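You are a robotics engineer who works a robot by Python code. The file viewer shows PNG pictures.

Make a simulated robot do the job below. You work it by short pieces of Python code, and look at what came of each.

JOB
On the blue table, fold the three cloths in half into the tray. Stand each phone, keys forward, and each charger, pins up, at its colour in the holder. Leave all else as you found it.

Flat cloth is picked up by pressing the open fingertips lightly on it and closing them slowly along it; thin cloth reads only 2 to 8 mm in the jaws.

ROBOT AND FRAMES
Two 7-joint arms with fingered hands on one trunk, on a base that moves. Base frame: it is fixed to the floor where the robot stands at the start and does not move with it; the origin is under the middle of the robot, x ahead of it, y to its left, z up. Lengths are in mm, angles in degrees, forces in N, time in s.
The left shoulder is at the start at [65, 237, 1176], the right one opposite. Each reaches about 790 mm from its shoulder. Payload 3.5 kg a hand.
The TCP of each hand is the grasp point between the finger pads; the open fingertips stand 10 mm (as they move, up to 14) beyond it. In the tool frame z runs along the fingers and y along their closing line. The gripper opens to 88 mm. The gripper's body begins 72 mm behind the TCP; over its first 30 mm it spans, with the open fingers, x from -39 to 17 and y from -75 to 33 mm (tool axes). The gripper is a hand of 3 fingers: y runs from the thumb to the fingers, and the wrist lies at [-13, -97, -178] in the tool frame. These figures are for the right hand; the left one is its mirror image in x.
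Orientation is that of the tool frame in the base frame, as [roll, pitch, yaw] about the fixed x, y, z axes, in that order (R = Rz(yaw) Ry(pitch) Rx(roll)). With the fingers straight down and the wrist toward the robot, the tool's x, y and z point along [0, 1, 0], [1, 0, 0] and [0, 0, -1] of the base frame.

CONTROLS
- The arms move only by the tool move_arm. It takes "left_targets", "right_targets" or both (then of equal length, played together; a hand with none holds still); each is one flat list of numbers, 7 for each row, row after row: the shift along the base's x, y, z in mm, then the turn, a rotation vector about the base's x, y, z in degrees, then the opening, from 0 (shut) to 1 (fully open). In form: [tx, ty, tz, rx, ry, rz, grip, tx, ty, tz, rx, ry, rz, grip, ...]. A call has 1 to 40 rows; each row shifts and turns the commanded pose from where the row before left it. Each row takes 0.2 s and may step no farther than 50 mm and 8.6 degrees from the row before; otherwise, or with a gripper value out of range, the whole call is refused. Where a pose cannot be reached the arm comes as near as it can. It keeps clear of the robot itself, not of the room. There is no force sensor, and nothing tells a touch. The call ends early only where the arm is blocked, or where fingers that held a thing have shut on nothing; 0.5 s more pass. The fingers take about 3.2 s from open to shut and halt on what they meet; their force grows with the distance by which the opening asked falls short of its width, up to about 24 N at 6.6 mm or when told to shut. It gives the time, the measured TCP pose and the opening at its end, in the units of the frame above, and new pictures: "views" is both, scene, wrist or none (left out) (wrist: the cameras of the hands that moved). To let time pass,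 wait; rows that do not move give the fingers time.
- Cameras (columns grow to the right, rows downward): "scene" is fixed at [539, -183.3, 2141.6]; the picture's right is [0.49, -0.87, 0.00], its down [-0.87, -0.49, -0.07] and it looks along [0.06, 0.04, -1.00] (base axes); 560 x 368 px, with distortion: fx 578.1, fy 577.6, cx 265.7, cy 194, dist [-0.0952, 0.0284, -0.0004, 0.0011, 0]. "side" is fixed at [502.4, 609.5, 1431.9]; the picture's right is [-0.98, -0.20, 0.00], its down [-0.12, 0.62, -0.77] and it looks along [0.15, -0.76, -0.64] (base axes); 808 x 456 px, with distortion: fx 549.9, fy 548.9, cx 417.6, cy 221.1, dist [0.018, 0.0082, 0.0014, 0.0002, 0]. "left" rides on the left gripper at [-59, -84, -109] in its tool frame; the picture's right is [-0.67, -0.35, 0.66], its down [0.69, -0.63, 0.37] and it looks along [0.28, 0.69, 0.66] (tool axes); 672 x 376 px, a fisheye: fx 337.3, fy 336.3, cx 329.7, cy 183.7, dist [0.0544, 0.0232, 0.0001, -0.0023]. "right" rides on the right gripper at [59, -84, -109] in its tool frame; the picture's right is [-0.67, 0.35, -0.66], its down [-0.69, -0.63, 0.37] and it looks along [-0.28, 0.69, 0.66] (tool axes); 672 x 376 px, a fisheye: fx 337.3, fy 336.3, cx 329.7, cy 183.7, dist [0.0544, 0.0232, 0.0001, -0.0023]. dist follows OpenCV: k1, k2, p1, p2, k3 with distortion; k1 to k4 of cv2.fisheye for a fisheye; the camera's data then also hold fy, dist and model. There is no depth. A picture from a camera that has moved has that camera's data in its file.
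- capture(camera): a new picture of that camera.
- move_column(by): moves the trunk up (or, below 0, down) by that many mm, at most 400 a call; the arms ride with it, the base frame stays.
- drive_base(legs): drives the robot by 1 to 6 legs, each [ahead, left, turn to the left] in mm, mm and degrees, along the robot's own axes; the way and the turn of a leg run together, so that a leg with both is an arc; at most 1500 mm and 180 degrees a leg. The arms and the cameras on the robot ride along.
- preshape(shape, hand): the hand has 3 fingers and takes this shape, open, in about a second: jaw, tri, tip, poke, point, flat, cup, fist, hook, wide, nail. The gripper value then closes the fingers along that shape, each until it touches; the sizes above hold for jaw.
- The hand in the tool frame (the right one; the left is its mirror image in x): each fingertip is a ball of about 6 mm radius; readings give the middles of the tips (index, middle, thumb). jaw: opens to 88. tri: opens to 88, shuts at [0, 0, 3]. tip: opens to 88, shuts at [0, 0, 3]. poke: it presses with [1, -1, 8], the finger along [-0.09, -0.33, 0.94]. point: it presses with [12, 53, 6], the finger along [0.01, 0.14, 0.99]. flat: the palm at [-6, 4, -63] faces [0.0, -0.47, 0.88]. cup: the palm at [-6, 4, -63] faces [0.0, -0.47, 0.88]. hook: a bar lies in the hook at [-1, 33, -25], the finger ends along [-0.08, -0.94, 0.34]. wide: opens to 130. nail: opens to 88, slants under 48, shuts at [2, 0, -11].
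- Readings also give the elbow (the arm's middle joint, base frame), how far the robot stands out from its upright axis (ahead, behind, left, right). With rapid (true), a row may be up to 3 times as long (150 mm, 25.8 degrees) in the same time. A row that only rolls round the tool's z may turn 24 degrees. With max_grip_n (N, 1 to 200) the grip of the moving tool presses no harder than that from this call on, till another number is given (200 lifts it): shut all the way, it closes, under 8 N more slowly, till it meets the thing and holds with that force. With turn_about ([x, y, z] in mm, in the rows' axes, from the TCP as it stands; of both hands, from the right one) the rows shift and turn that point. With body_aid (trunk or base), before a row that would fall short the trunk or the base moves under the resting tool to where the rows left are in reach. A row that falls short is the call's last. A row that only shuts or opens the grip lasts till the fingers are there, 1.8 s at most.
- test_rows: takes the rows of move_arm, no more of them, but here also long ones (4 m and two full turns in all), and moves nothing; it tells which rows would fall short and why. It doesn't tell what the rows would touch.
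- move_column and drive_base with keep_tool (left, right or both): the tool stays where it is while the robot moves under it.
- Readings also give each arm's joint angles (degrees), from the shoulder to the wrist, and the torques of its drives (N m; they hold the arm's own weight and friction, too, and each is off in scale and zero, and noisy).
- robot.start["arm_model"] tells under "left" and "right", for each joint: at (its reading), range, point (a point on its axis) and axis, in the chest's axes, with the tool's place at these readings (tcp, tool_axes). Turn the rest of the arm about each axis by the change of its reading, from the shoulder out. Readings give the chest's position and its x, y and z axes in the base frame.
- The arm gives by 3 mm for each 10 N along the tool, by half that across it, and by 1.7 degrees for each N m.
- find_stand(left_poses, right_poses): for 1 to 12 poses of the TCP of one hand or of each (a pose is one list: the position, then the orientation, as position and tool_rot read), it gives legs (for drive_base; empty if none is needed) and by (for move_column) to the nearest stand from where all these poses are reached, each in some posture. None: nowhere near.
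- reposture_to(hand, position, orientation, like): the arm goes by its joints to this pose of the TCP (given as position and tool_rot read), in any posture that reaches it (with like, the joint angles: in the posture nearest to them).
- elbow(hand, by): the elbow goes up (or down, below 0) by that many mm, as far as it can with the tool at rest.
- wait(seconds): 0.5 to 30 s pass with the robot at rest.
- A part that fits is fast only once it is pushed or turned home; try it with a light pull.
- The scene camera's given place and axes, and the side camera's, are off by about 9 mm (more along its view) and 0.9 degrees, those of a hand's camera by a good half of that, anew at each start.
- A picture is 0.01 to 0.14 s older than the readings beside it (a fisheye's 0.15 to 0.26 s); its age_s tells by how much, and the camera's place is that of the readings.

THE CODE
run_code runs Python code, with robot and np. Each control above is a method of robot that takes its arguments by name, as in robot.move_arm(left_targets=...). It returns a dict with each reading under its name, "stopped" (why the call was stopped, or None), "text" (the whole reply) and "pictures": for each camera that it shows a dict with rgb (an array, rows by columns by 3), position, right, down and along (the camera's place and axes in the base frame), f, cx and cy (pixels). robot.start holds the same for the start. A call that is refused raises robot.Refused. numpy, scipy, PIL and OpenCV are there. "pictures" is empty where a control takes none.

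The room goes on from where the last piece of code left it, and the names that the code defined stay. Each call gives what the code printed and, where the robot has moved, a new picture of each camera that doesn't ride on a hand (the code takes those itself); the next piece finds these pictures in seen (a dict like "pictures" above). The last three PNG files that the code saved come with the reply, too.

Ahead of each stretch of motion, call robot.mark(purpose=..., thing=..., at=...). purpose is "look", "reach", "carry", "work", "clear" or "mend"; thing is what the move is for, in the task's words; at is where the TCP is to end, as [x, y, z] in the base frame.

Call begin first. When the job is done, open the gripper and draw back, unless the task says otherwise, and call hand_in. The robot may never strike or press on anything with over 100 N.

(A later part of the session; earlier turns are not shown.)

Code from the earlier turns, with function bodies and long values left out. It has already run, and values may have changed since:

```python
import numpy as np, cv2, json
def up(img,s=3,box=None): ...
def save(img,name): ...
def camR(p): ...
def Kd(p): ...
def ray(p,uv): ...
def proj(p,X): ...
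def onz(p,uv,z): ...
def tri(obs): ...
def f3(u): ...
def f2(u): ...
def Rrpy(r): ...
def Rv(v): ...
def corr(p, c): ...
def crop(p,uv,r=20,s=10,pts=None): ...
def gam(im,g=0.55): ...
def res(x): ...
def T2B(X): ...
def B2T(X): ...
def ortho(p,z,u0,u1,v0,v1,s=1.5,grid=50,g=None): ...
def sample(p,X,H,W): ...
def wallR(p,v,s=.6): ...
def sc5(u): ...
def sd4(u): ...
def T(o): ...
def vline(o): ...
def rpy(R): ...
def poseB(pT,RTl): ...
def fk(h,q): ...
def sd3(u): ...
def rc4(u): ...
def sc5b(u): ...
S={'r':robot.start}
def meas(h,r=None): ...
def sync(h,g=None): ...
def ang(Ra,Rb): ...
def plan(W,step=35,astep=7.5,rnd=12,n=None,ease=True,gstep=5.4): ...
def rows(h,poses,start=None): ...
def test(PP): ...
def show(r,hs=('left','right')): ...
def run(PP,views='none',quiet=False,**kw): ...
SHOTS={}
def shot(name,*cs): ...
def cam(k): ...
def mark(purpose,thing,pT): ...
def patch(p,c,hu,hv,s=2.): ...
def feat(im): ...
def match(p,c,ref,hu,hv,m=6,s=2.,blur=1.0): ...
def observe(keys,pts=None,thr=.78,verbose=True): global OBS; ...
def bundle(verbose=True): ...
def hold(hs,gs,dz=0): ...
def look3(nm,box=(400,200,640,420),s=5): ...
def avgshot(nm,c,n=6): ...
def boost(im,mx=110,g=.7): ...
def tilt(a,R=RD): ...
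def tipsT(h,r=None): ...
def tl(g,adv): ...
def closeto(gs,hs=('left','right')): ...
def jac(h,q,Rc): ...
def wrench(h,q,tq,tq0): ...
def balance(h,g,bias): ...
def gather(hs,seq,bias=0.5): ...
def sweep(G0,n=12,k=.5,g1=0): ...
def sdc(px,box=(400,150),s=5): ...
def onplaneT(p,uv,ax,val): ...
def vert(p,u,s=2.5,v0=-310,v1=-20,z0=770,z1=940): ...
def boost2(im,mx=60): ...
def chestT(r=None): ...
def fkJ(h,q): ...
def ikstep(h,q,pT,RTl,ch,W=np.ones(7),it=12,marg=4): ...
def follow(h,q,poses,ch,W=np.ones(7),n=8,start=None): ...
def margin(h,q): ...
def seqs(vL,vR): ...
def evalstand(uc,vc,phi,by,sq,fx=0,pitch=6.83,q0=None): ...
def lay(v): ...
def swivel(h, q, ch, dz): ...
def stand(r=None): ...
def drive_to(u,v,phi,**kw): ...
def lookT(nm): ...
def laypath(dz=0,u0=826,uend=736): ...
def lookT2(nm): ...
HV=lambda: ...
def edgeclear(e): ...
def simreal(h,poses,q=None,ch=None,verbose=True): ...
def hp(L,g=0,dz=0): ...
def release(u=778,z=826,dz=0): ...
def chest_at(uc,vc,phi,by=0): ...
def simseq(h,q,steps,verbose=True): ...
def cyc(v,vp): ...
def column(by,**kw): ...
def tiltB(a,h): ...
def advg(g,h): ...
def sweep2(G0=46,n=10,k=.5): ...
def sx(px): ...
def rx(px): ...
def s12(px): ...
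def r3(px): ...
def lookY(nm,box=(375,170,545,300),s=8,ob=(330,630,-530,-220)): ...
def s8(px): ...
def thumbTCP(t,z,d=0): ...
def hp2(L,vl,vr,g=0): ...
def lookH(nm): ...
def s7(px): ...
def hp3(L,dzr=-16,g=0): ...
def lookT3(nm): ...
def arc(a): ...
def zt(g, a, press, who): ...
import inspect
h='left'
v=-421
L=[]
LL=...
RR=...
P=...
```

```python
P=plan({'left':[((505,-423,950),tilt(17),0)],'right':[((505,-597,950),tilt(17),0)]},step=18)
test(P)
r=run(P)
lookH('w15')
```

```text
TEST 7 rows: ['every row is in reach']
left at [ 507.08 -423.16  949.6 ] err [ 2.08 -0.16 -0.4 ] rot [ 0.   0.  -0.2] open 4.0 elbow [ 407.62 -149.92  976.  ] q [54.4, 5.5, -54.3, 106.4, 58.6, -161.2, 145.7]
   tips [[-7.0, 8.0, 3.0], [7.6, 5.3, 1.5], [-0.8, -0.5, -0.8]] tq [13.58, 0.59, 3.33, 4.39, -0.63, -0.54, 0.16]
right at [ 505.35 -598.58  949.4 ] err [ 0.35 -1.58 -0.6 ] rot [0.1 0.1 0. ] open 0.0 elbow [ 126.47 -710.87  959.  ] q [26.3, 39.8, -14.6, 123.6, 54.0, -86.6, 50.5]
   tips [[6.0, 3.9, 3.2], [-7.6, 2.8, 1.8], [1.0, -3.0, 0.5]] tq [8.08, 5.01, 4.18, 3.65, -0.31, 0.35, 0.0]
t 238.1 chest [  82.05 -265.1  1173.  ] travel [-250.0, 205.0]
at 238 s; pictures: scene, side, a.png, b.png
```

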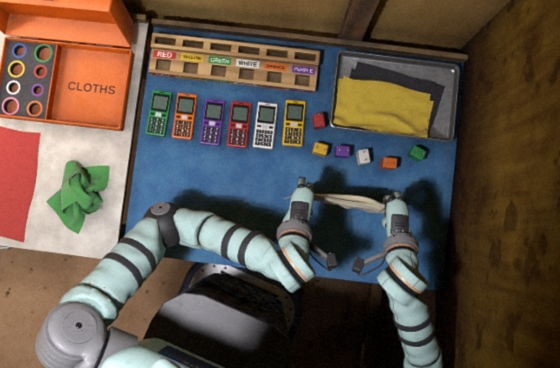

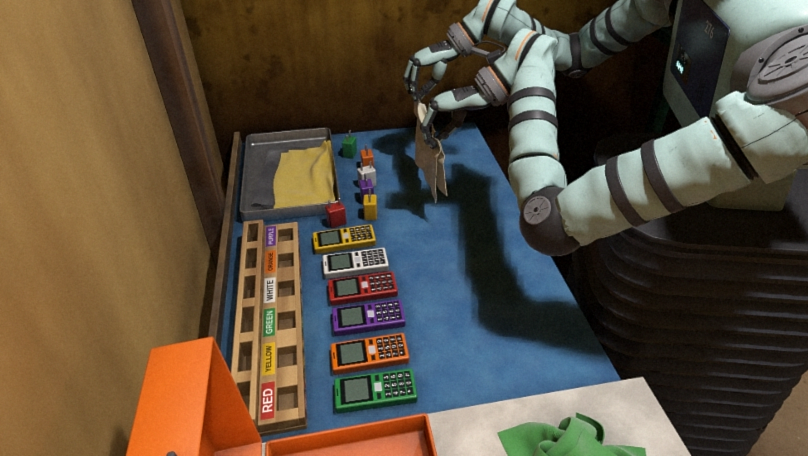

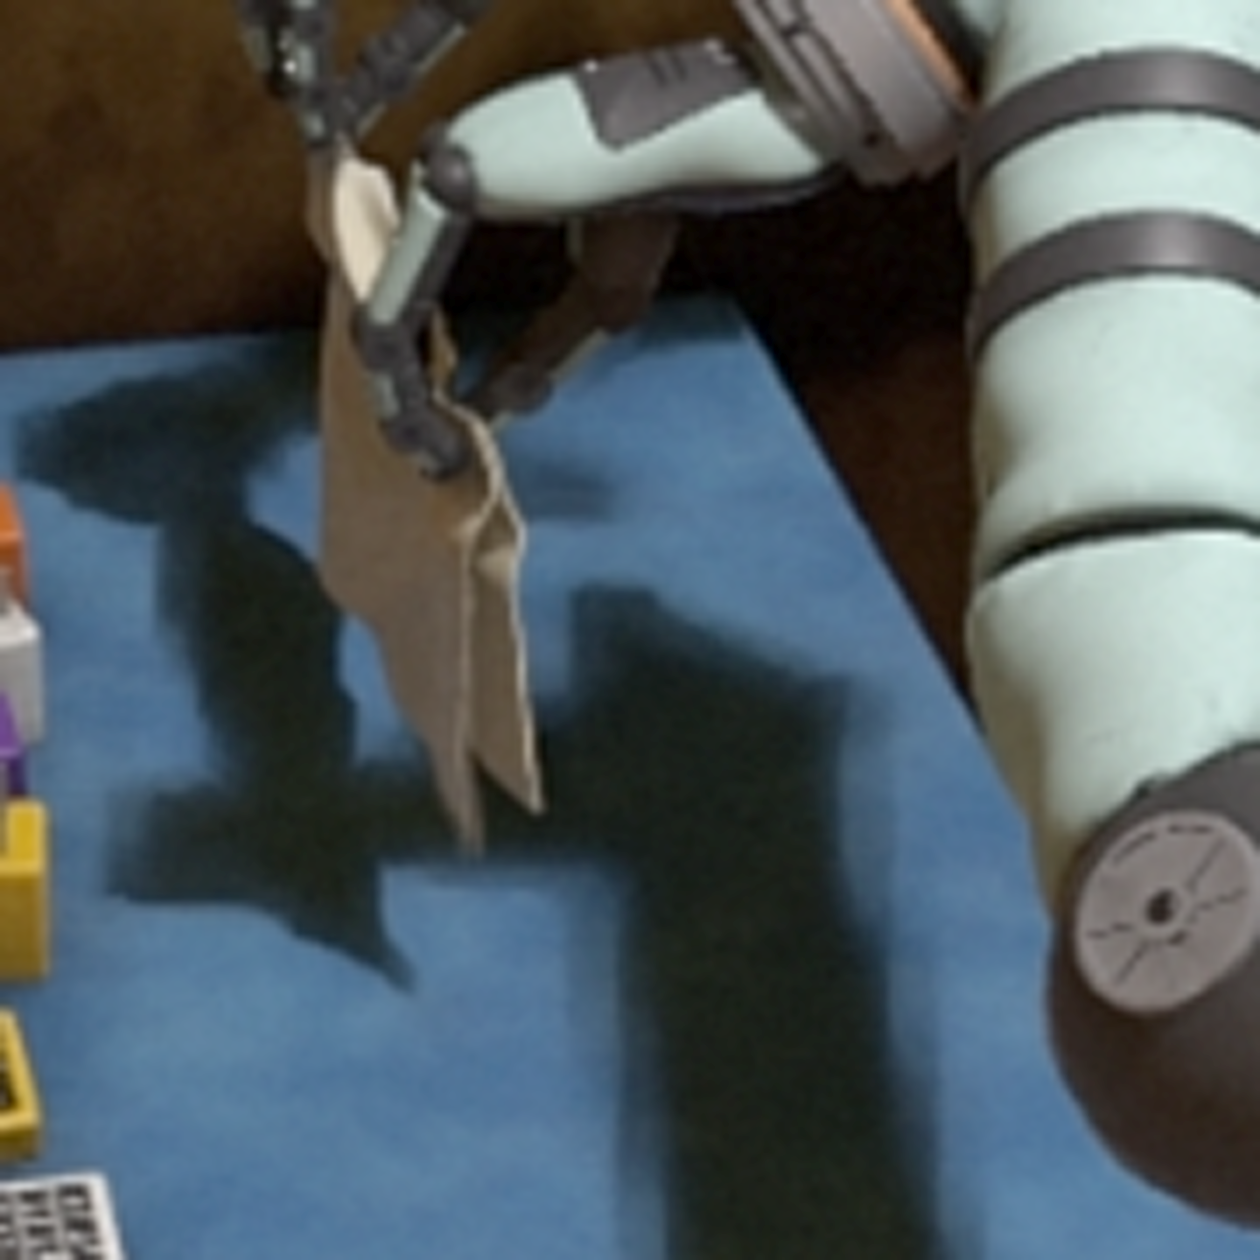

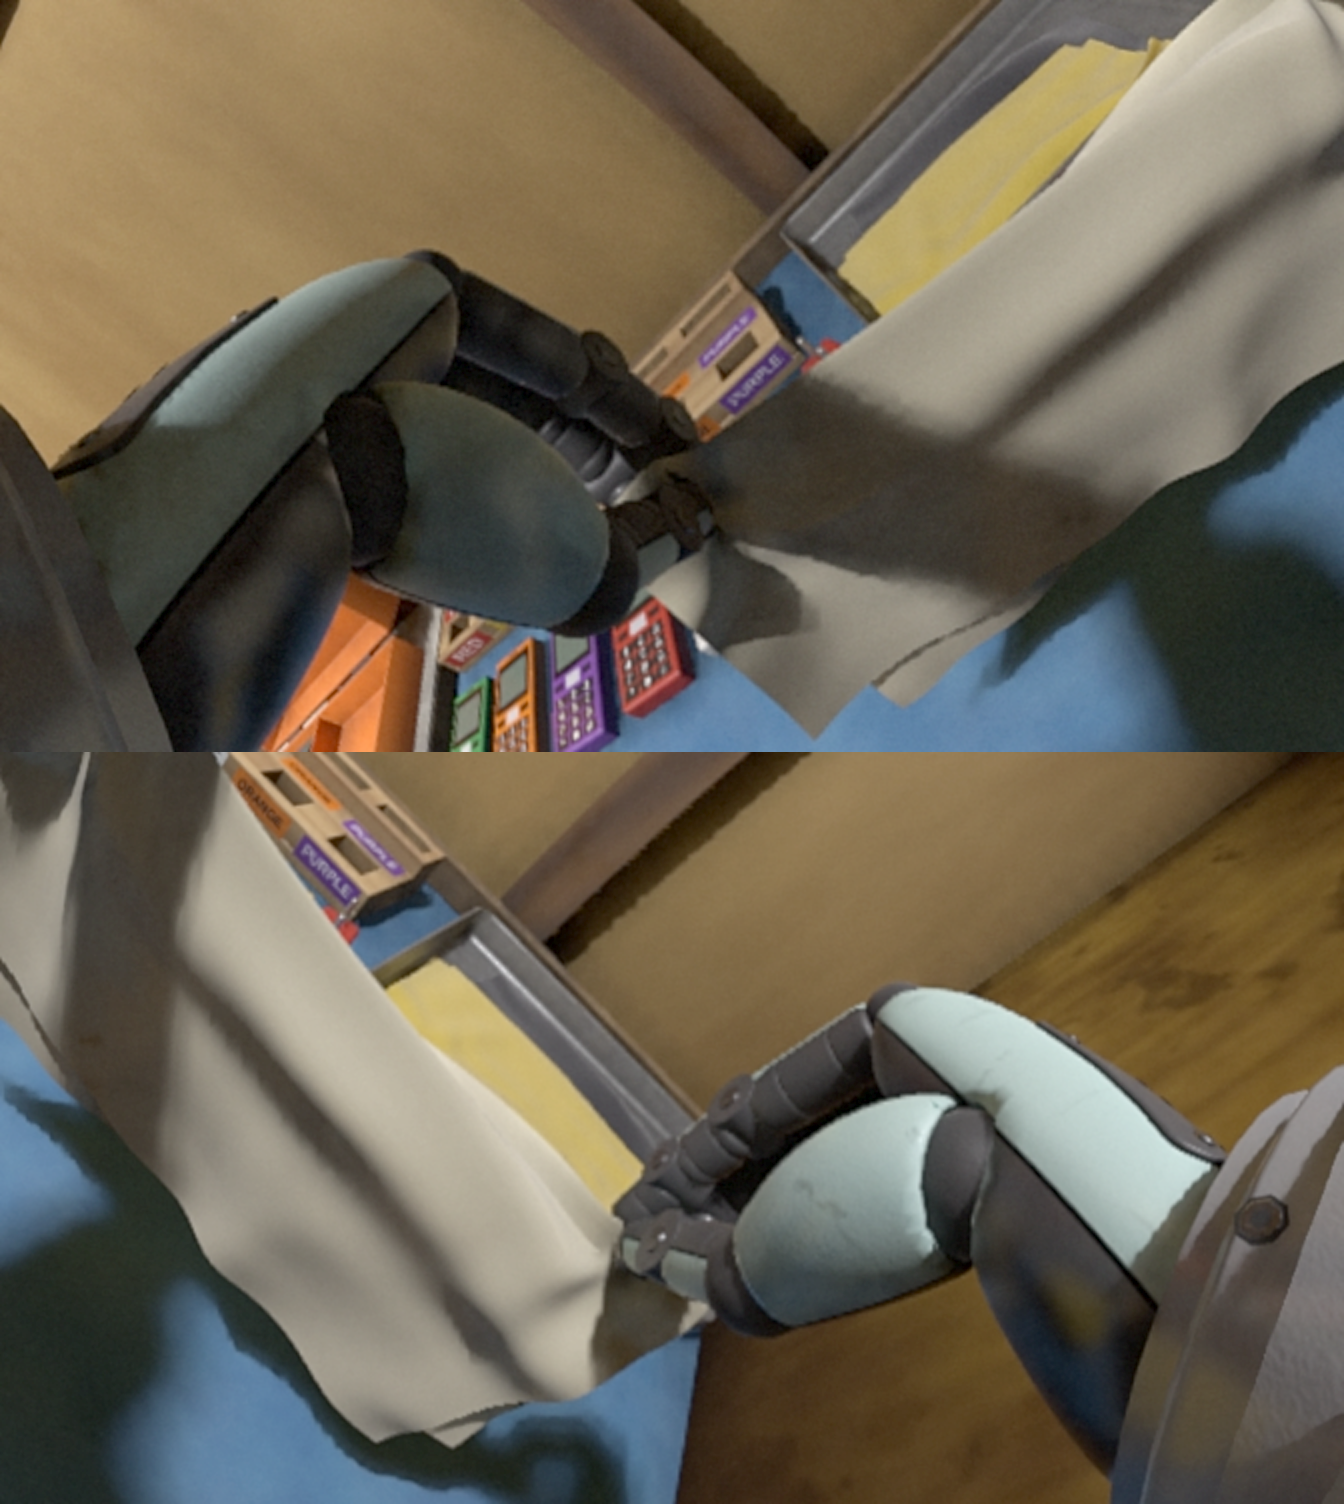

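```python
def sd(x,y): return ((x+.5)/7-.5+370,(y+.5)/7-.5+80)
def hc(x,y): return ((x+.5)/2-.5,((y%752)+.5)/2-.5)
try:
    print('L near',tri([(cam('w15_side'),sd(540,812)),(cam('w15_left'),hc(817,740))]))
    print('L far',tri([(cam('w15_side'),sd(475,855)),(cam('w15_left'),hc(905,708))]))
    print('R far',tri([(cam('w15_side'),sd(325,580)),(cam('w15_right'),hc(454,1448))]))
except Exception as e: print(e)
```

```text
L near (array([ 606.57, -164.68,  860.34]), [array([-0.2, -0.1]), array([0.1, 0.7])])
L far (array([ 622.68, -179.28,  832.65]), [array([1. , 0.4]), array([-0.4, -2.9])])
R far (array([ 717.63, -386.82,  786.49]), [array([-5. , -4.7]), array([-17.4,   7.1])])
at 238 s; pictures: none, as the robot has not moved
```

```python
print('L near',T([(cam('w15_side'),sd(540,812)),(cam('w15_left'),hc(817,740))]))
print('L far',T([(cam('w15_side'),sd(475,855)),(cam('w15_left'),hc(905,708))]))
for u in (495,505,515):
    print(u,'R near',onplaneT(cam('w15_right'),hc(378,1443),0,u),'R far',onplaneT(cam('w15_right'),hc(454,1448),0,u))
for v in (-590,-605,-620): print(onplaneT(cam('w15_side'),sd(325,580),1,v))
save(gam(up(SHOTS['w15_right']['rgb'],6,(150,230,370,376)),.7),'b.png')
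save(gam(up(SHOTS['w15_left']['rgb'],5,(400,150,672,376)),.7),'c.png')
```

```text
L near (array([ 496.03, -386.  ,  860.34]), [array([-0.2, -0.1]), array([0.1, 0.7])])
L far (array([ 505.26, -405.69,  832.65]), [array([1. , 0.4]), array([-0.4, -2.9])])
495 R near [ 495.   -605.82  816.42] R far [ 495.   -619.97  844.11]
505 R near [ 505.   -612.26  795.8 ] R far [ 505.   -627.78  826.16]
515 R near [ 515.   -618.71  775.18] R far [ 515.   -635.6   808.22]
[ 510.33 -590.    801.68]
[ 507.39 -605.    791.84]
[ 504.44 -620.    782.  ]
at 238 s; pictures: b.png, c.png
```

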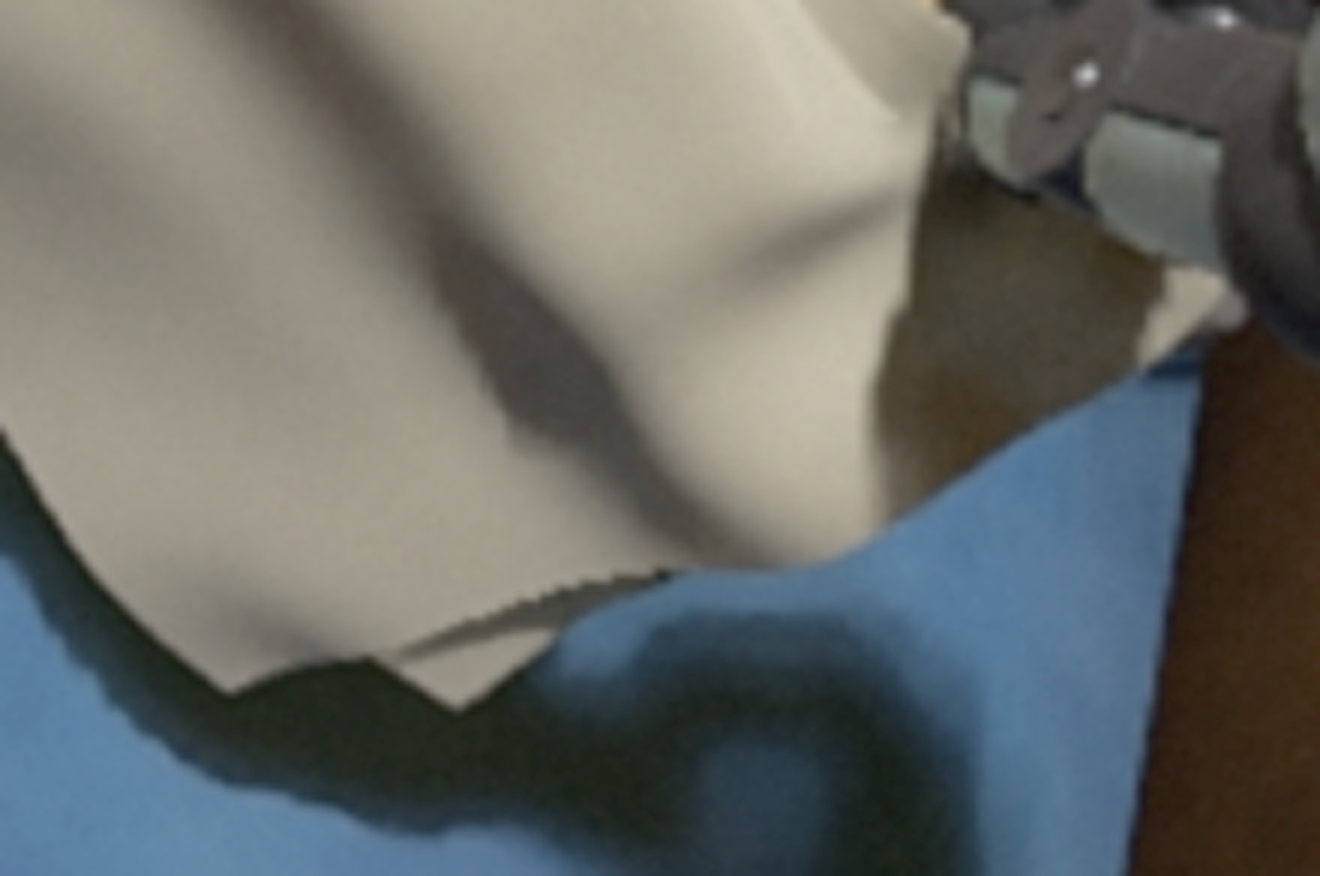

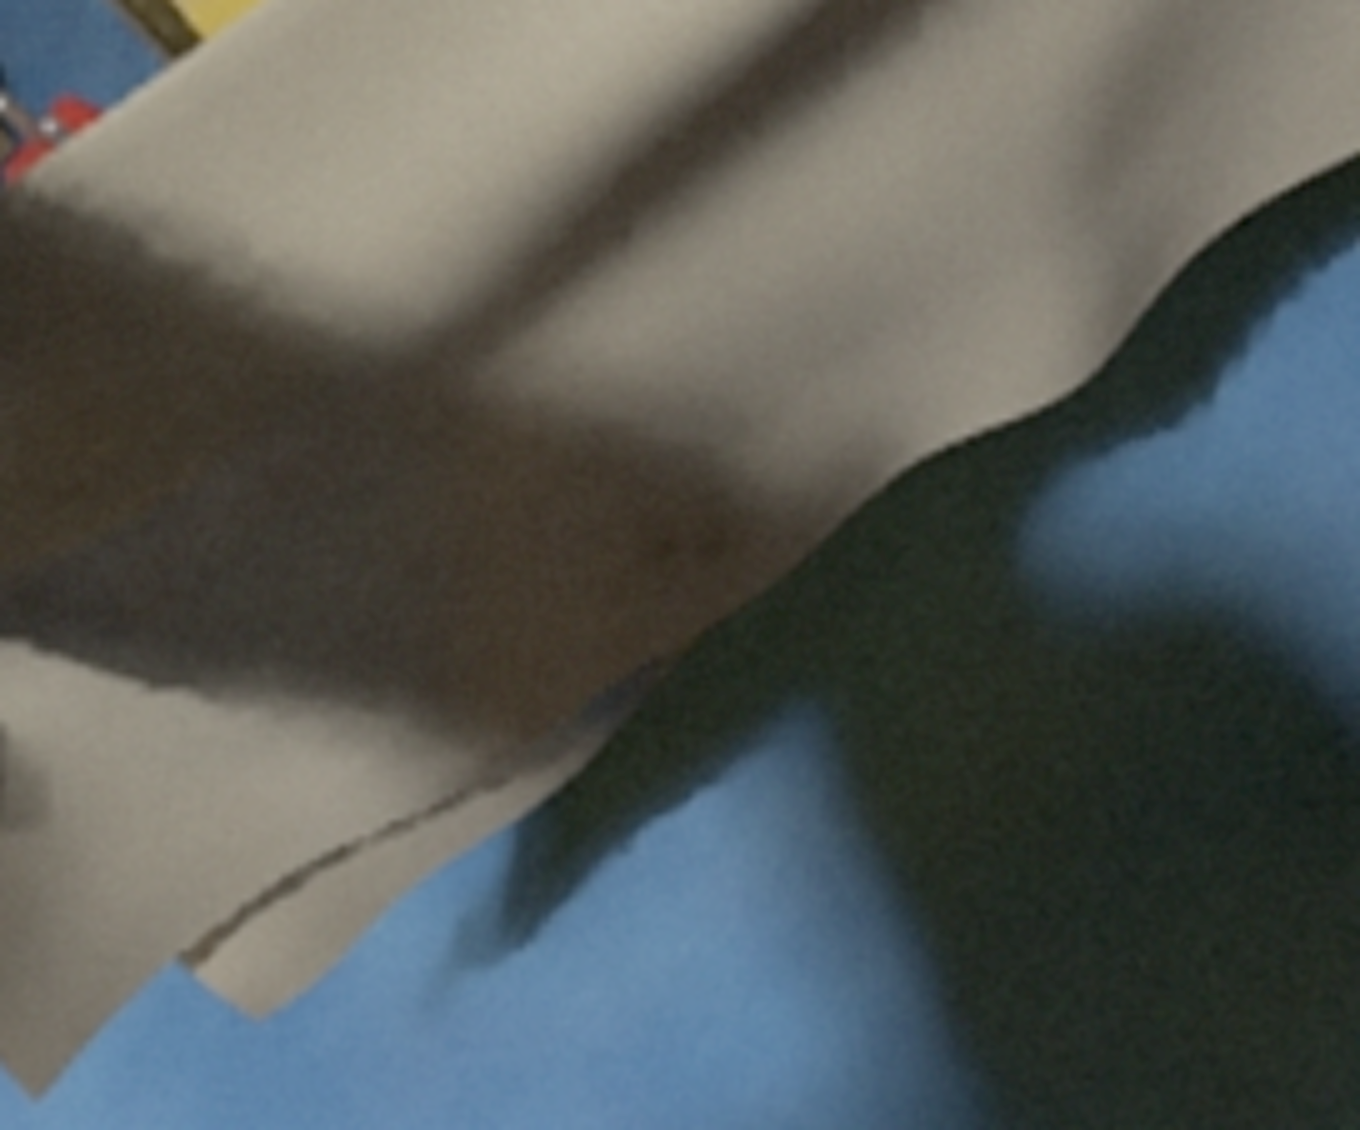

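```python
mark('work','white cloth',(436,-510,797))
def yawed(a,y): return Rv([0,0,y])@tilt(a)
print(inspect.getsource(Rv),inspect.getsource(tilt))
W={'left':[((566,-424,934),tilt(18),0),((560,-424,898),tilt(16),0),((505,-424,846),tilt(12),0),((462,-424,806),tilt(8),0),((452,-424,798),tilt(7),0)],
   'right':[((560,-597,934),tilt(18),0),((530,-595,898),tilt(16),0),((474,-595,846),tilt(12),0),((432,-595,806),tilt(8),0),((422,-595,799),tilt(7),0)]}
P=plan(W,step=[20,14,15,14,10])
test(P)
for h in P:
    print(h, simreal(h,P[h]) if False else '')
```

```text
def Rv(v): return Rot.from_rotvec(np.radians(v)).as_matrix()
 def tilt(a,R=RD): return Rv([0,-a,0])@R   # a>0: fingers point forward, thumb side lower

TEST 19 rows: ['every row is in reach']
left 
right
at 238 s; pictures: scene, side
```

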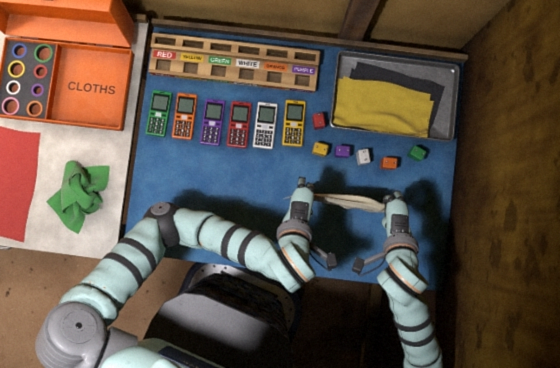

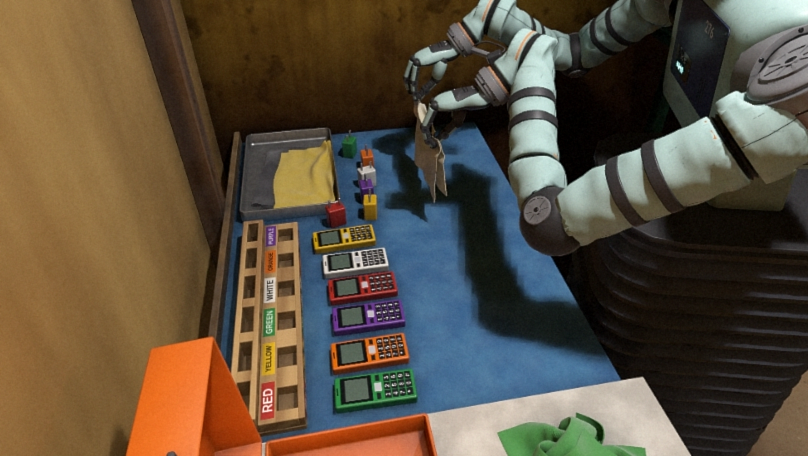

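```python
r=run(P)
lookY('w16',box=(365,125,545,265),s=7,ob=(365,630,-660,-350))
```

```text
left at [ 453.34 -423.88  797.3 ] err [ 1.34  0.12 -0.7 ] rot [-0.  -0.1 -0.1] open 2.0 elbow [ 400.05 -129.41  959.  ] q [51.4, 8.5, -73.4, 96.0, 50.0, -133.4, 148.3]
   tips [[-6.2, 7.9, 2.9], [10.5, 4.9, 2.4], [0.2, 0.3, -0.8]] tq [11.99, 1.31, 4.1, 4.61, -0.37, -0.55, -0.02]
right at [ 422.14 -595.64  797.8 ] err [ 0.14 -0.64 -1.2 ] rot [ 0.2 -0.3  0.2] open 0.0 elbow [  28.19 -689.27  930.  ] q [6.7, 39.5, -21.0, 120.6, 40.7, -70.2, 42.0]
   tips [[6.0, 3.9, 3.2], [-7.6, 2.8, 1.8], [1.2, -1.9, 0.9]] tq [5.04, 4.5, 3.8, 3.7, -0.41, 0.08, -0.02]
t 243.9 chest [  81.28 -264.88 1172.9 ] travel [-250.0, 205.0]
at 244 s; pictures: scene, side, a.png, b.png, c.png
```

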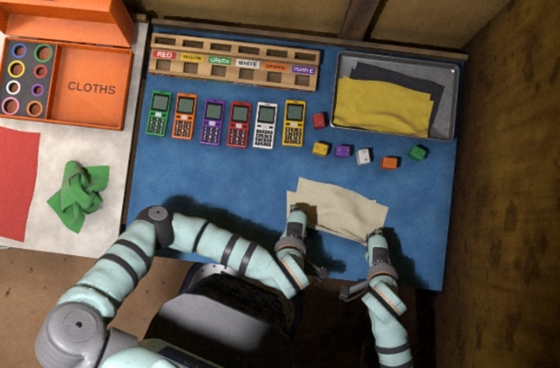

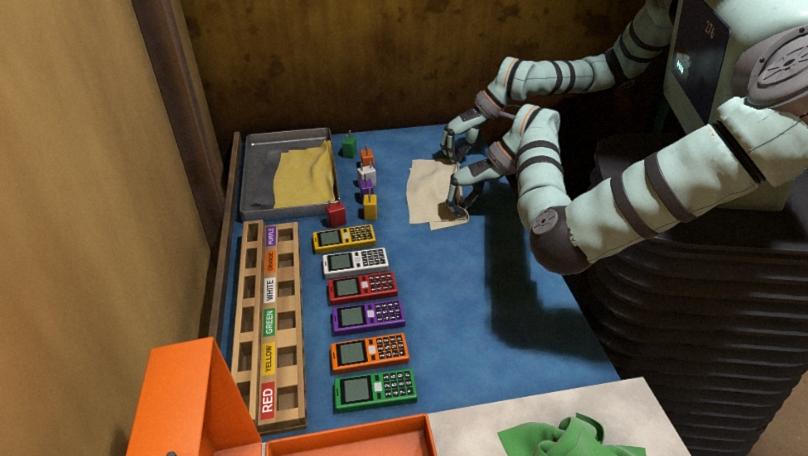

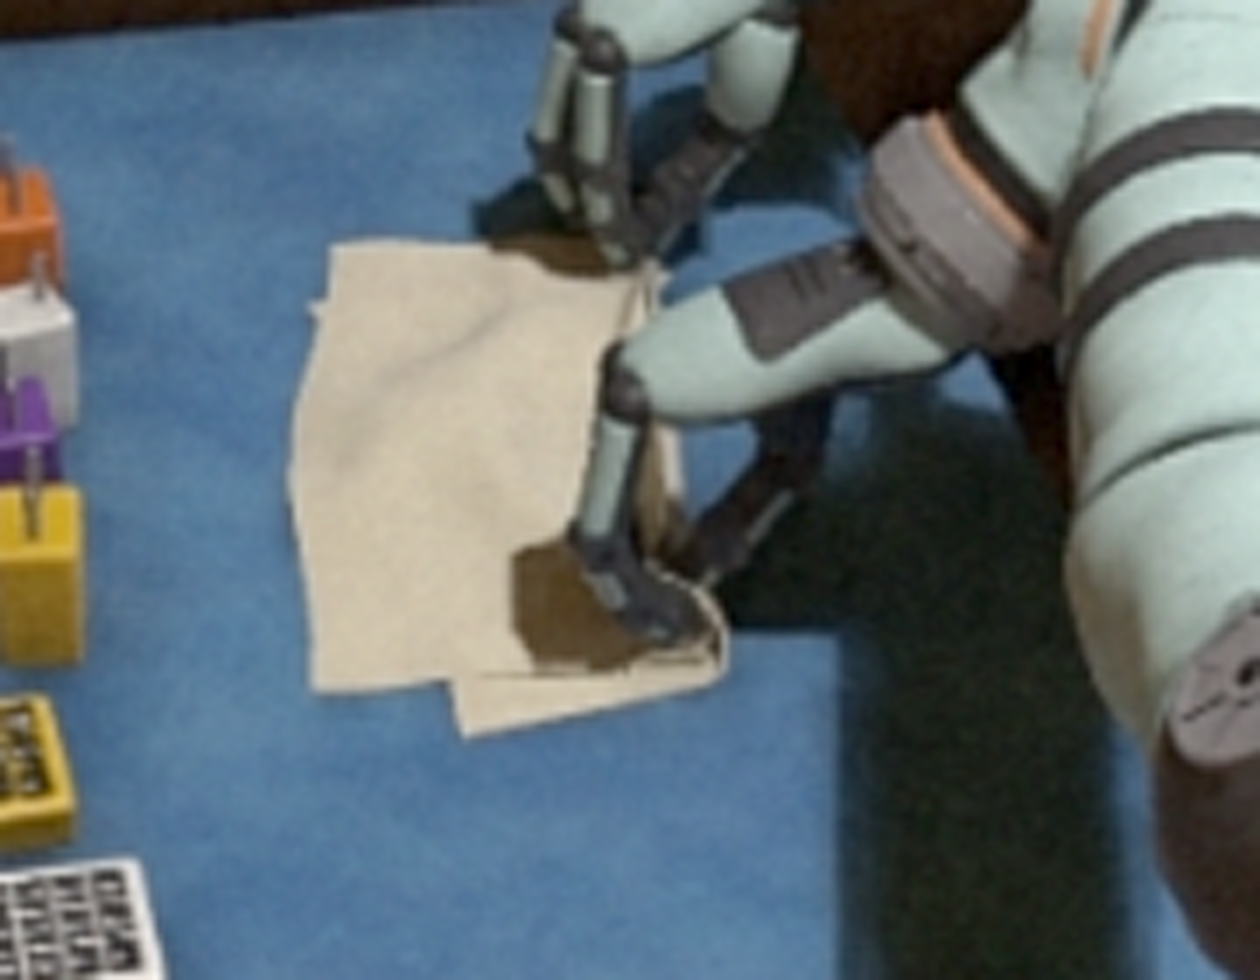

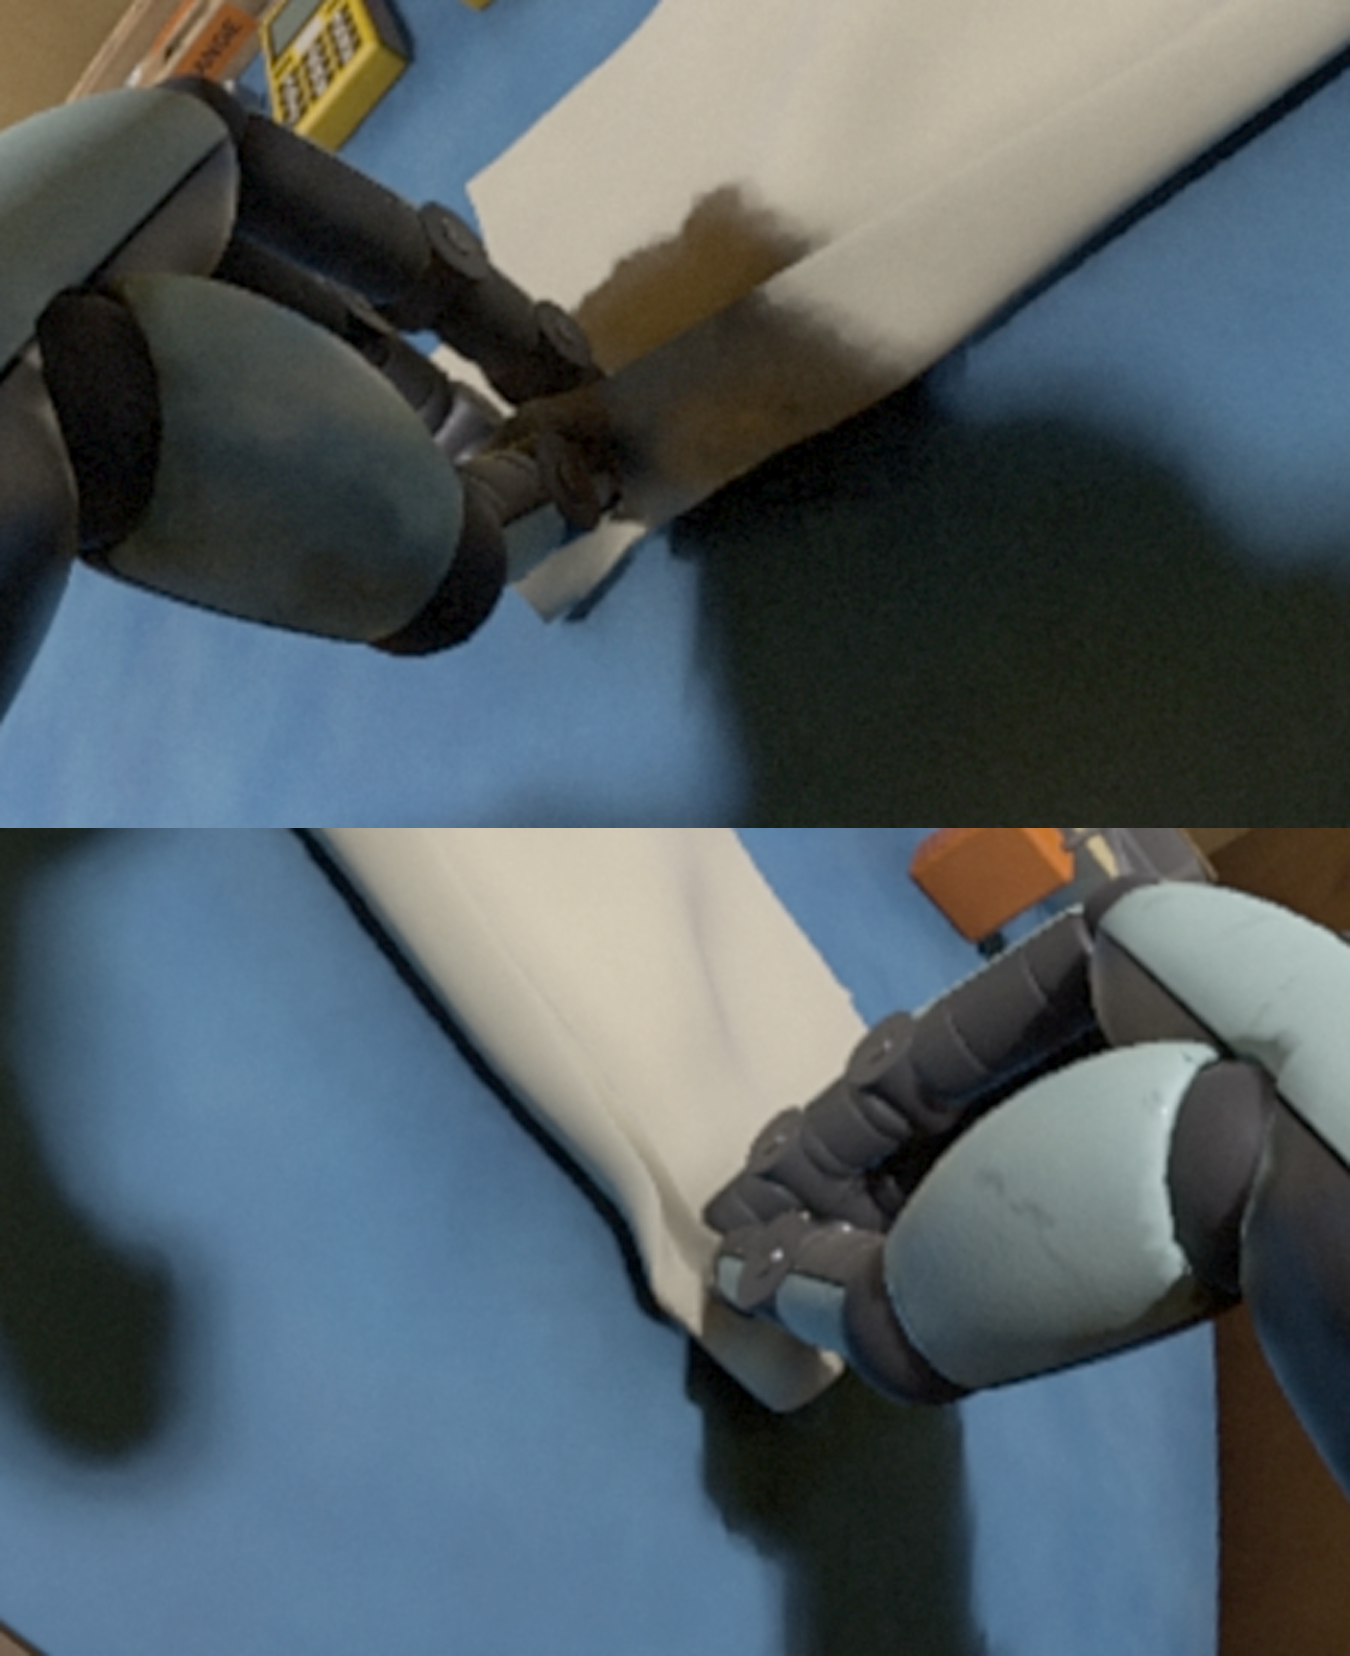

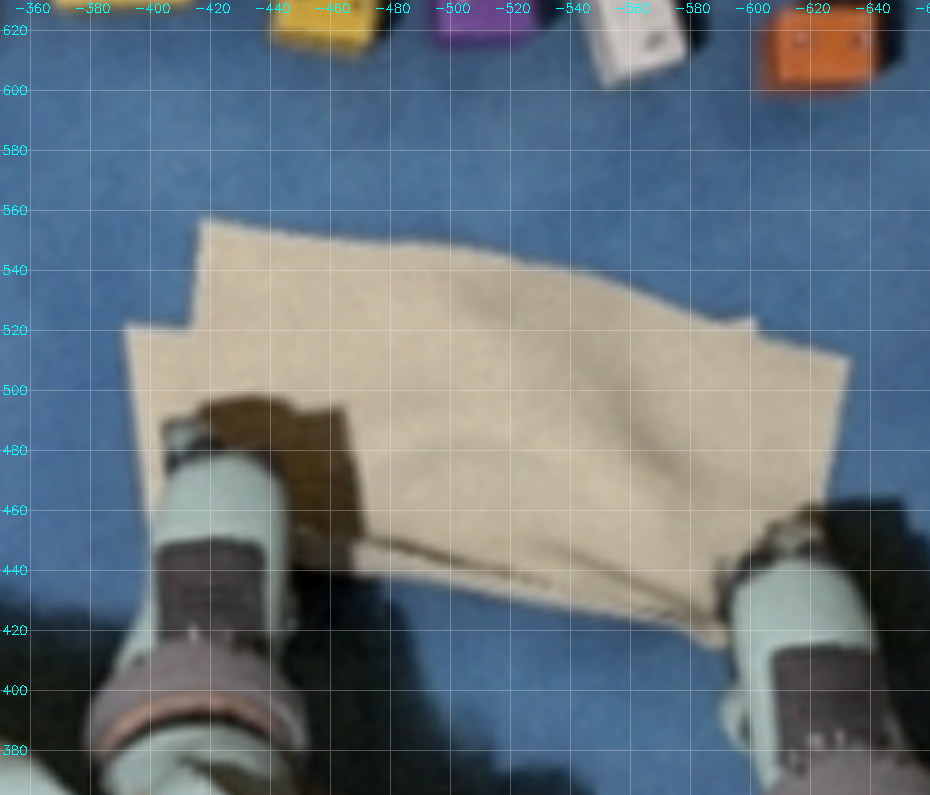

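```python
mark('work','white cloth',(428,-500,791))
def pz(g,a,pr): return zt(g,a,pr,'f')+1.0
LL=[(6,6,453,-425,798.5),(13,4,453,-427,799),(21,2,452,-429,799),(30,0,451,-430,798),(38,-2,450,-430,795),(40,-2.5,449,-430,pz(40,-2.5,1.0)),(40,-2.5,449,-430,pz(40,-2.5,2.0))]
RR=[(6,6,421,-596,799),(13,4,419,-596,799),(20,2,417,-597,799),(27,0,415,-597,798),(33,-2,414,-597,795),(36,-2.5,413,-597,pz(36,-2.5,1.0)),(36,-2.5,413,-597,pz(36,-2.5,2.2))]
for k in (.08,.26,.48,.7,.9,1):
    LL.append((40,-2.5,449-35*k,-430+17*k,pz(40,-2.5,2.0)));RR.append((36,-2.5,413+8*k,-597+13*k,pz(36,-2.5,2.2)))
P={'left':[(np.array([u,v,z]),tilt(a),g) for g,a,u,v,z in LL],'right':[(np.array([u,v,z]),tilt(a),g) for g,a,u,v,z in RR]}
test(P)
r=run(P)
lookY('w17',box=(375,125,555,265),s=7,ob=(365,630,-660,-350))
```

```text
TEST 13 rows: ['every row is in reach']
left at [ 417.65 -413.07  793.3 ] err [ 3.65 -0.07  2.37] rot [-0.1 -0.7 -0.3] open 40.4 elbow [ 385.91 -119.16  946.  ] q [47.0, 8.6, -70.1, 100.6, 57.1, -137.2, 149.0]
   tips [[-5.1, 26.2, 4.4], [8.8, 27.7, 4.0], [-0.7, -26.7, 3.0]] tq [6.29, -2.21, 1.36, 3.9, 1.75, 1.08, 0.07]
right at [ 421.04 -586.08  791.9 ] err [ 0.04 -2.08  1.25] rot [-0.2 -0.5  0.1] open 37.0 elbow [  61.03 -691.09  931.  ] q [13.0, 38.5, -23.9, 118.1, 49.2, -84.2, 47.8]
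   tips [[4.7, 24.9, 3.7], [-8.7, 25.1, 3.0], [-0.1, -25.1, 3.0]] tq [5.23, 3.6, 2.15, 3.44, 0.33, 0.41, 0.07]
t 247.0 chest [  80.41 -264.63 1173.7 ] travel [-250.0, 205.0]
at 247 s; pictures: scene, side, a.png, b.png, c.png
```

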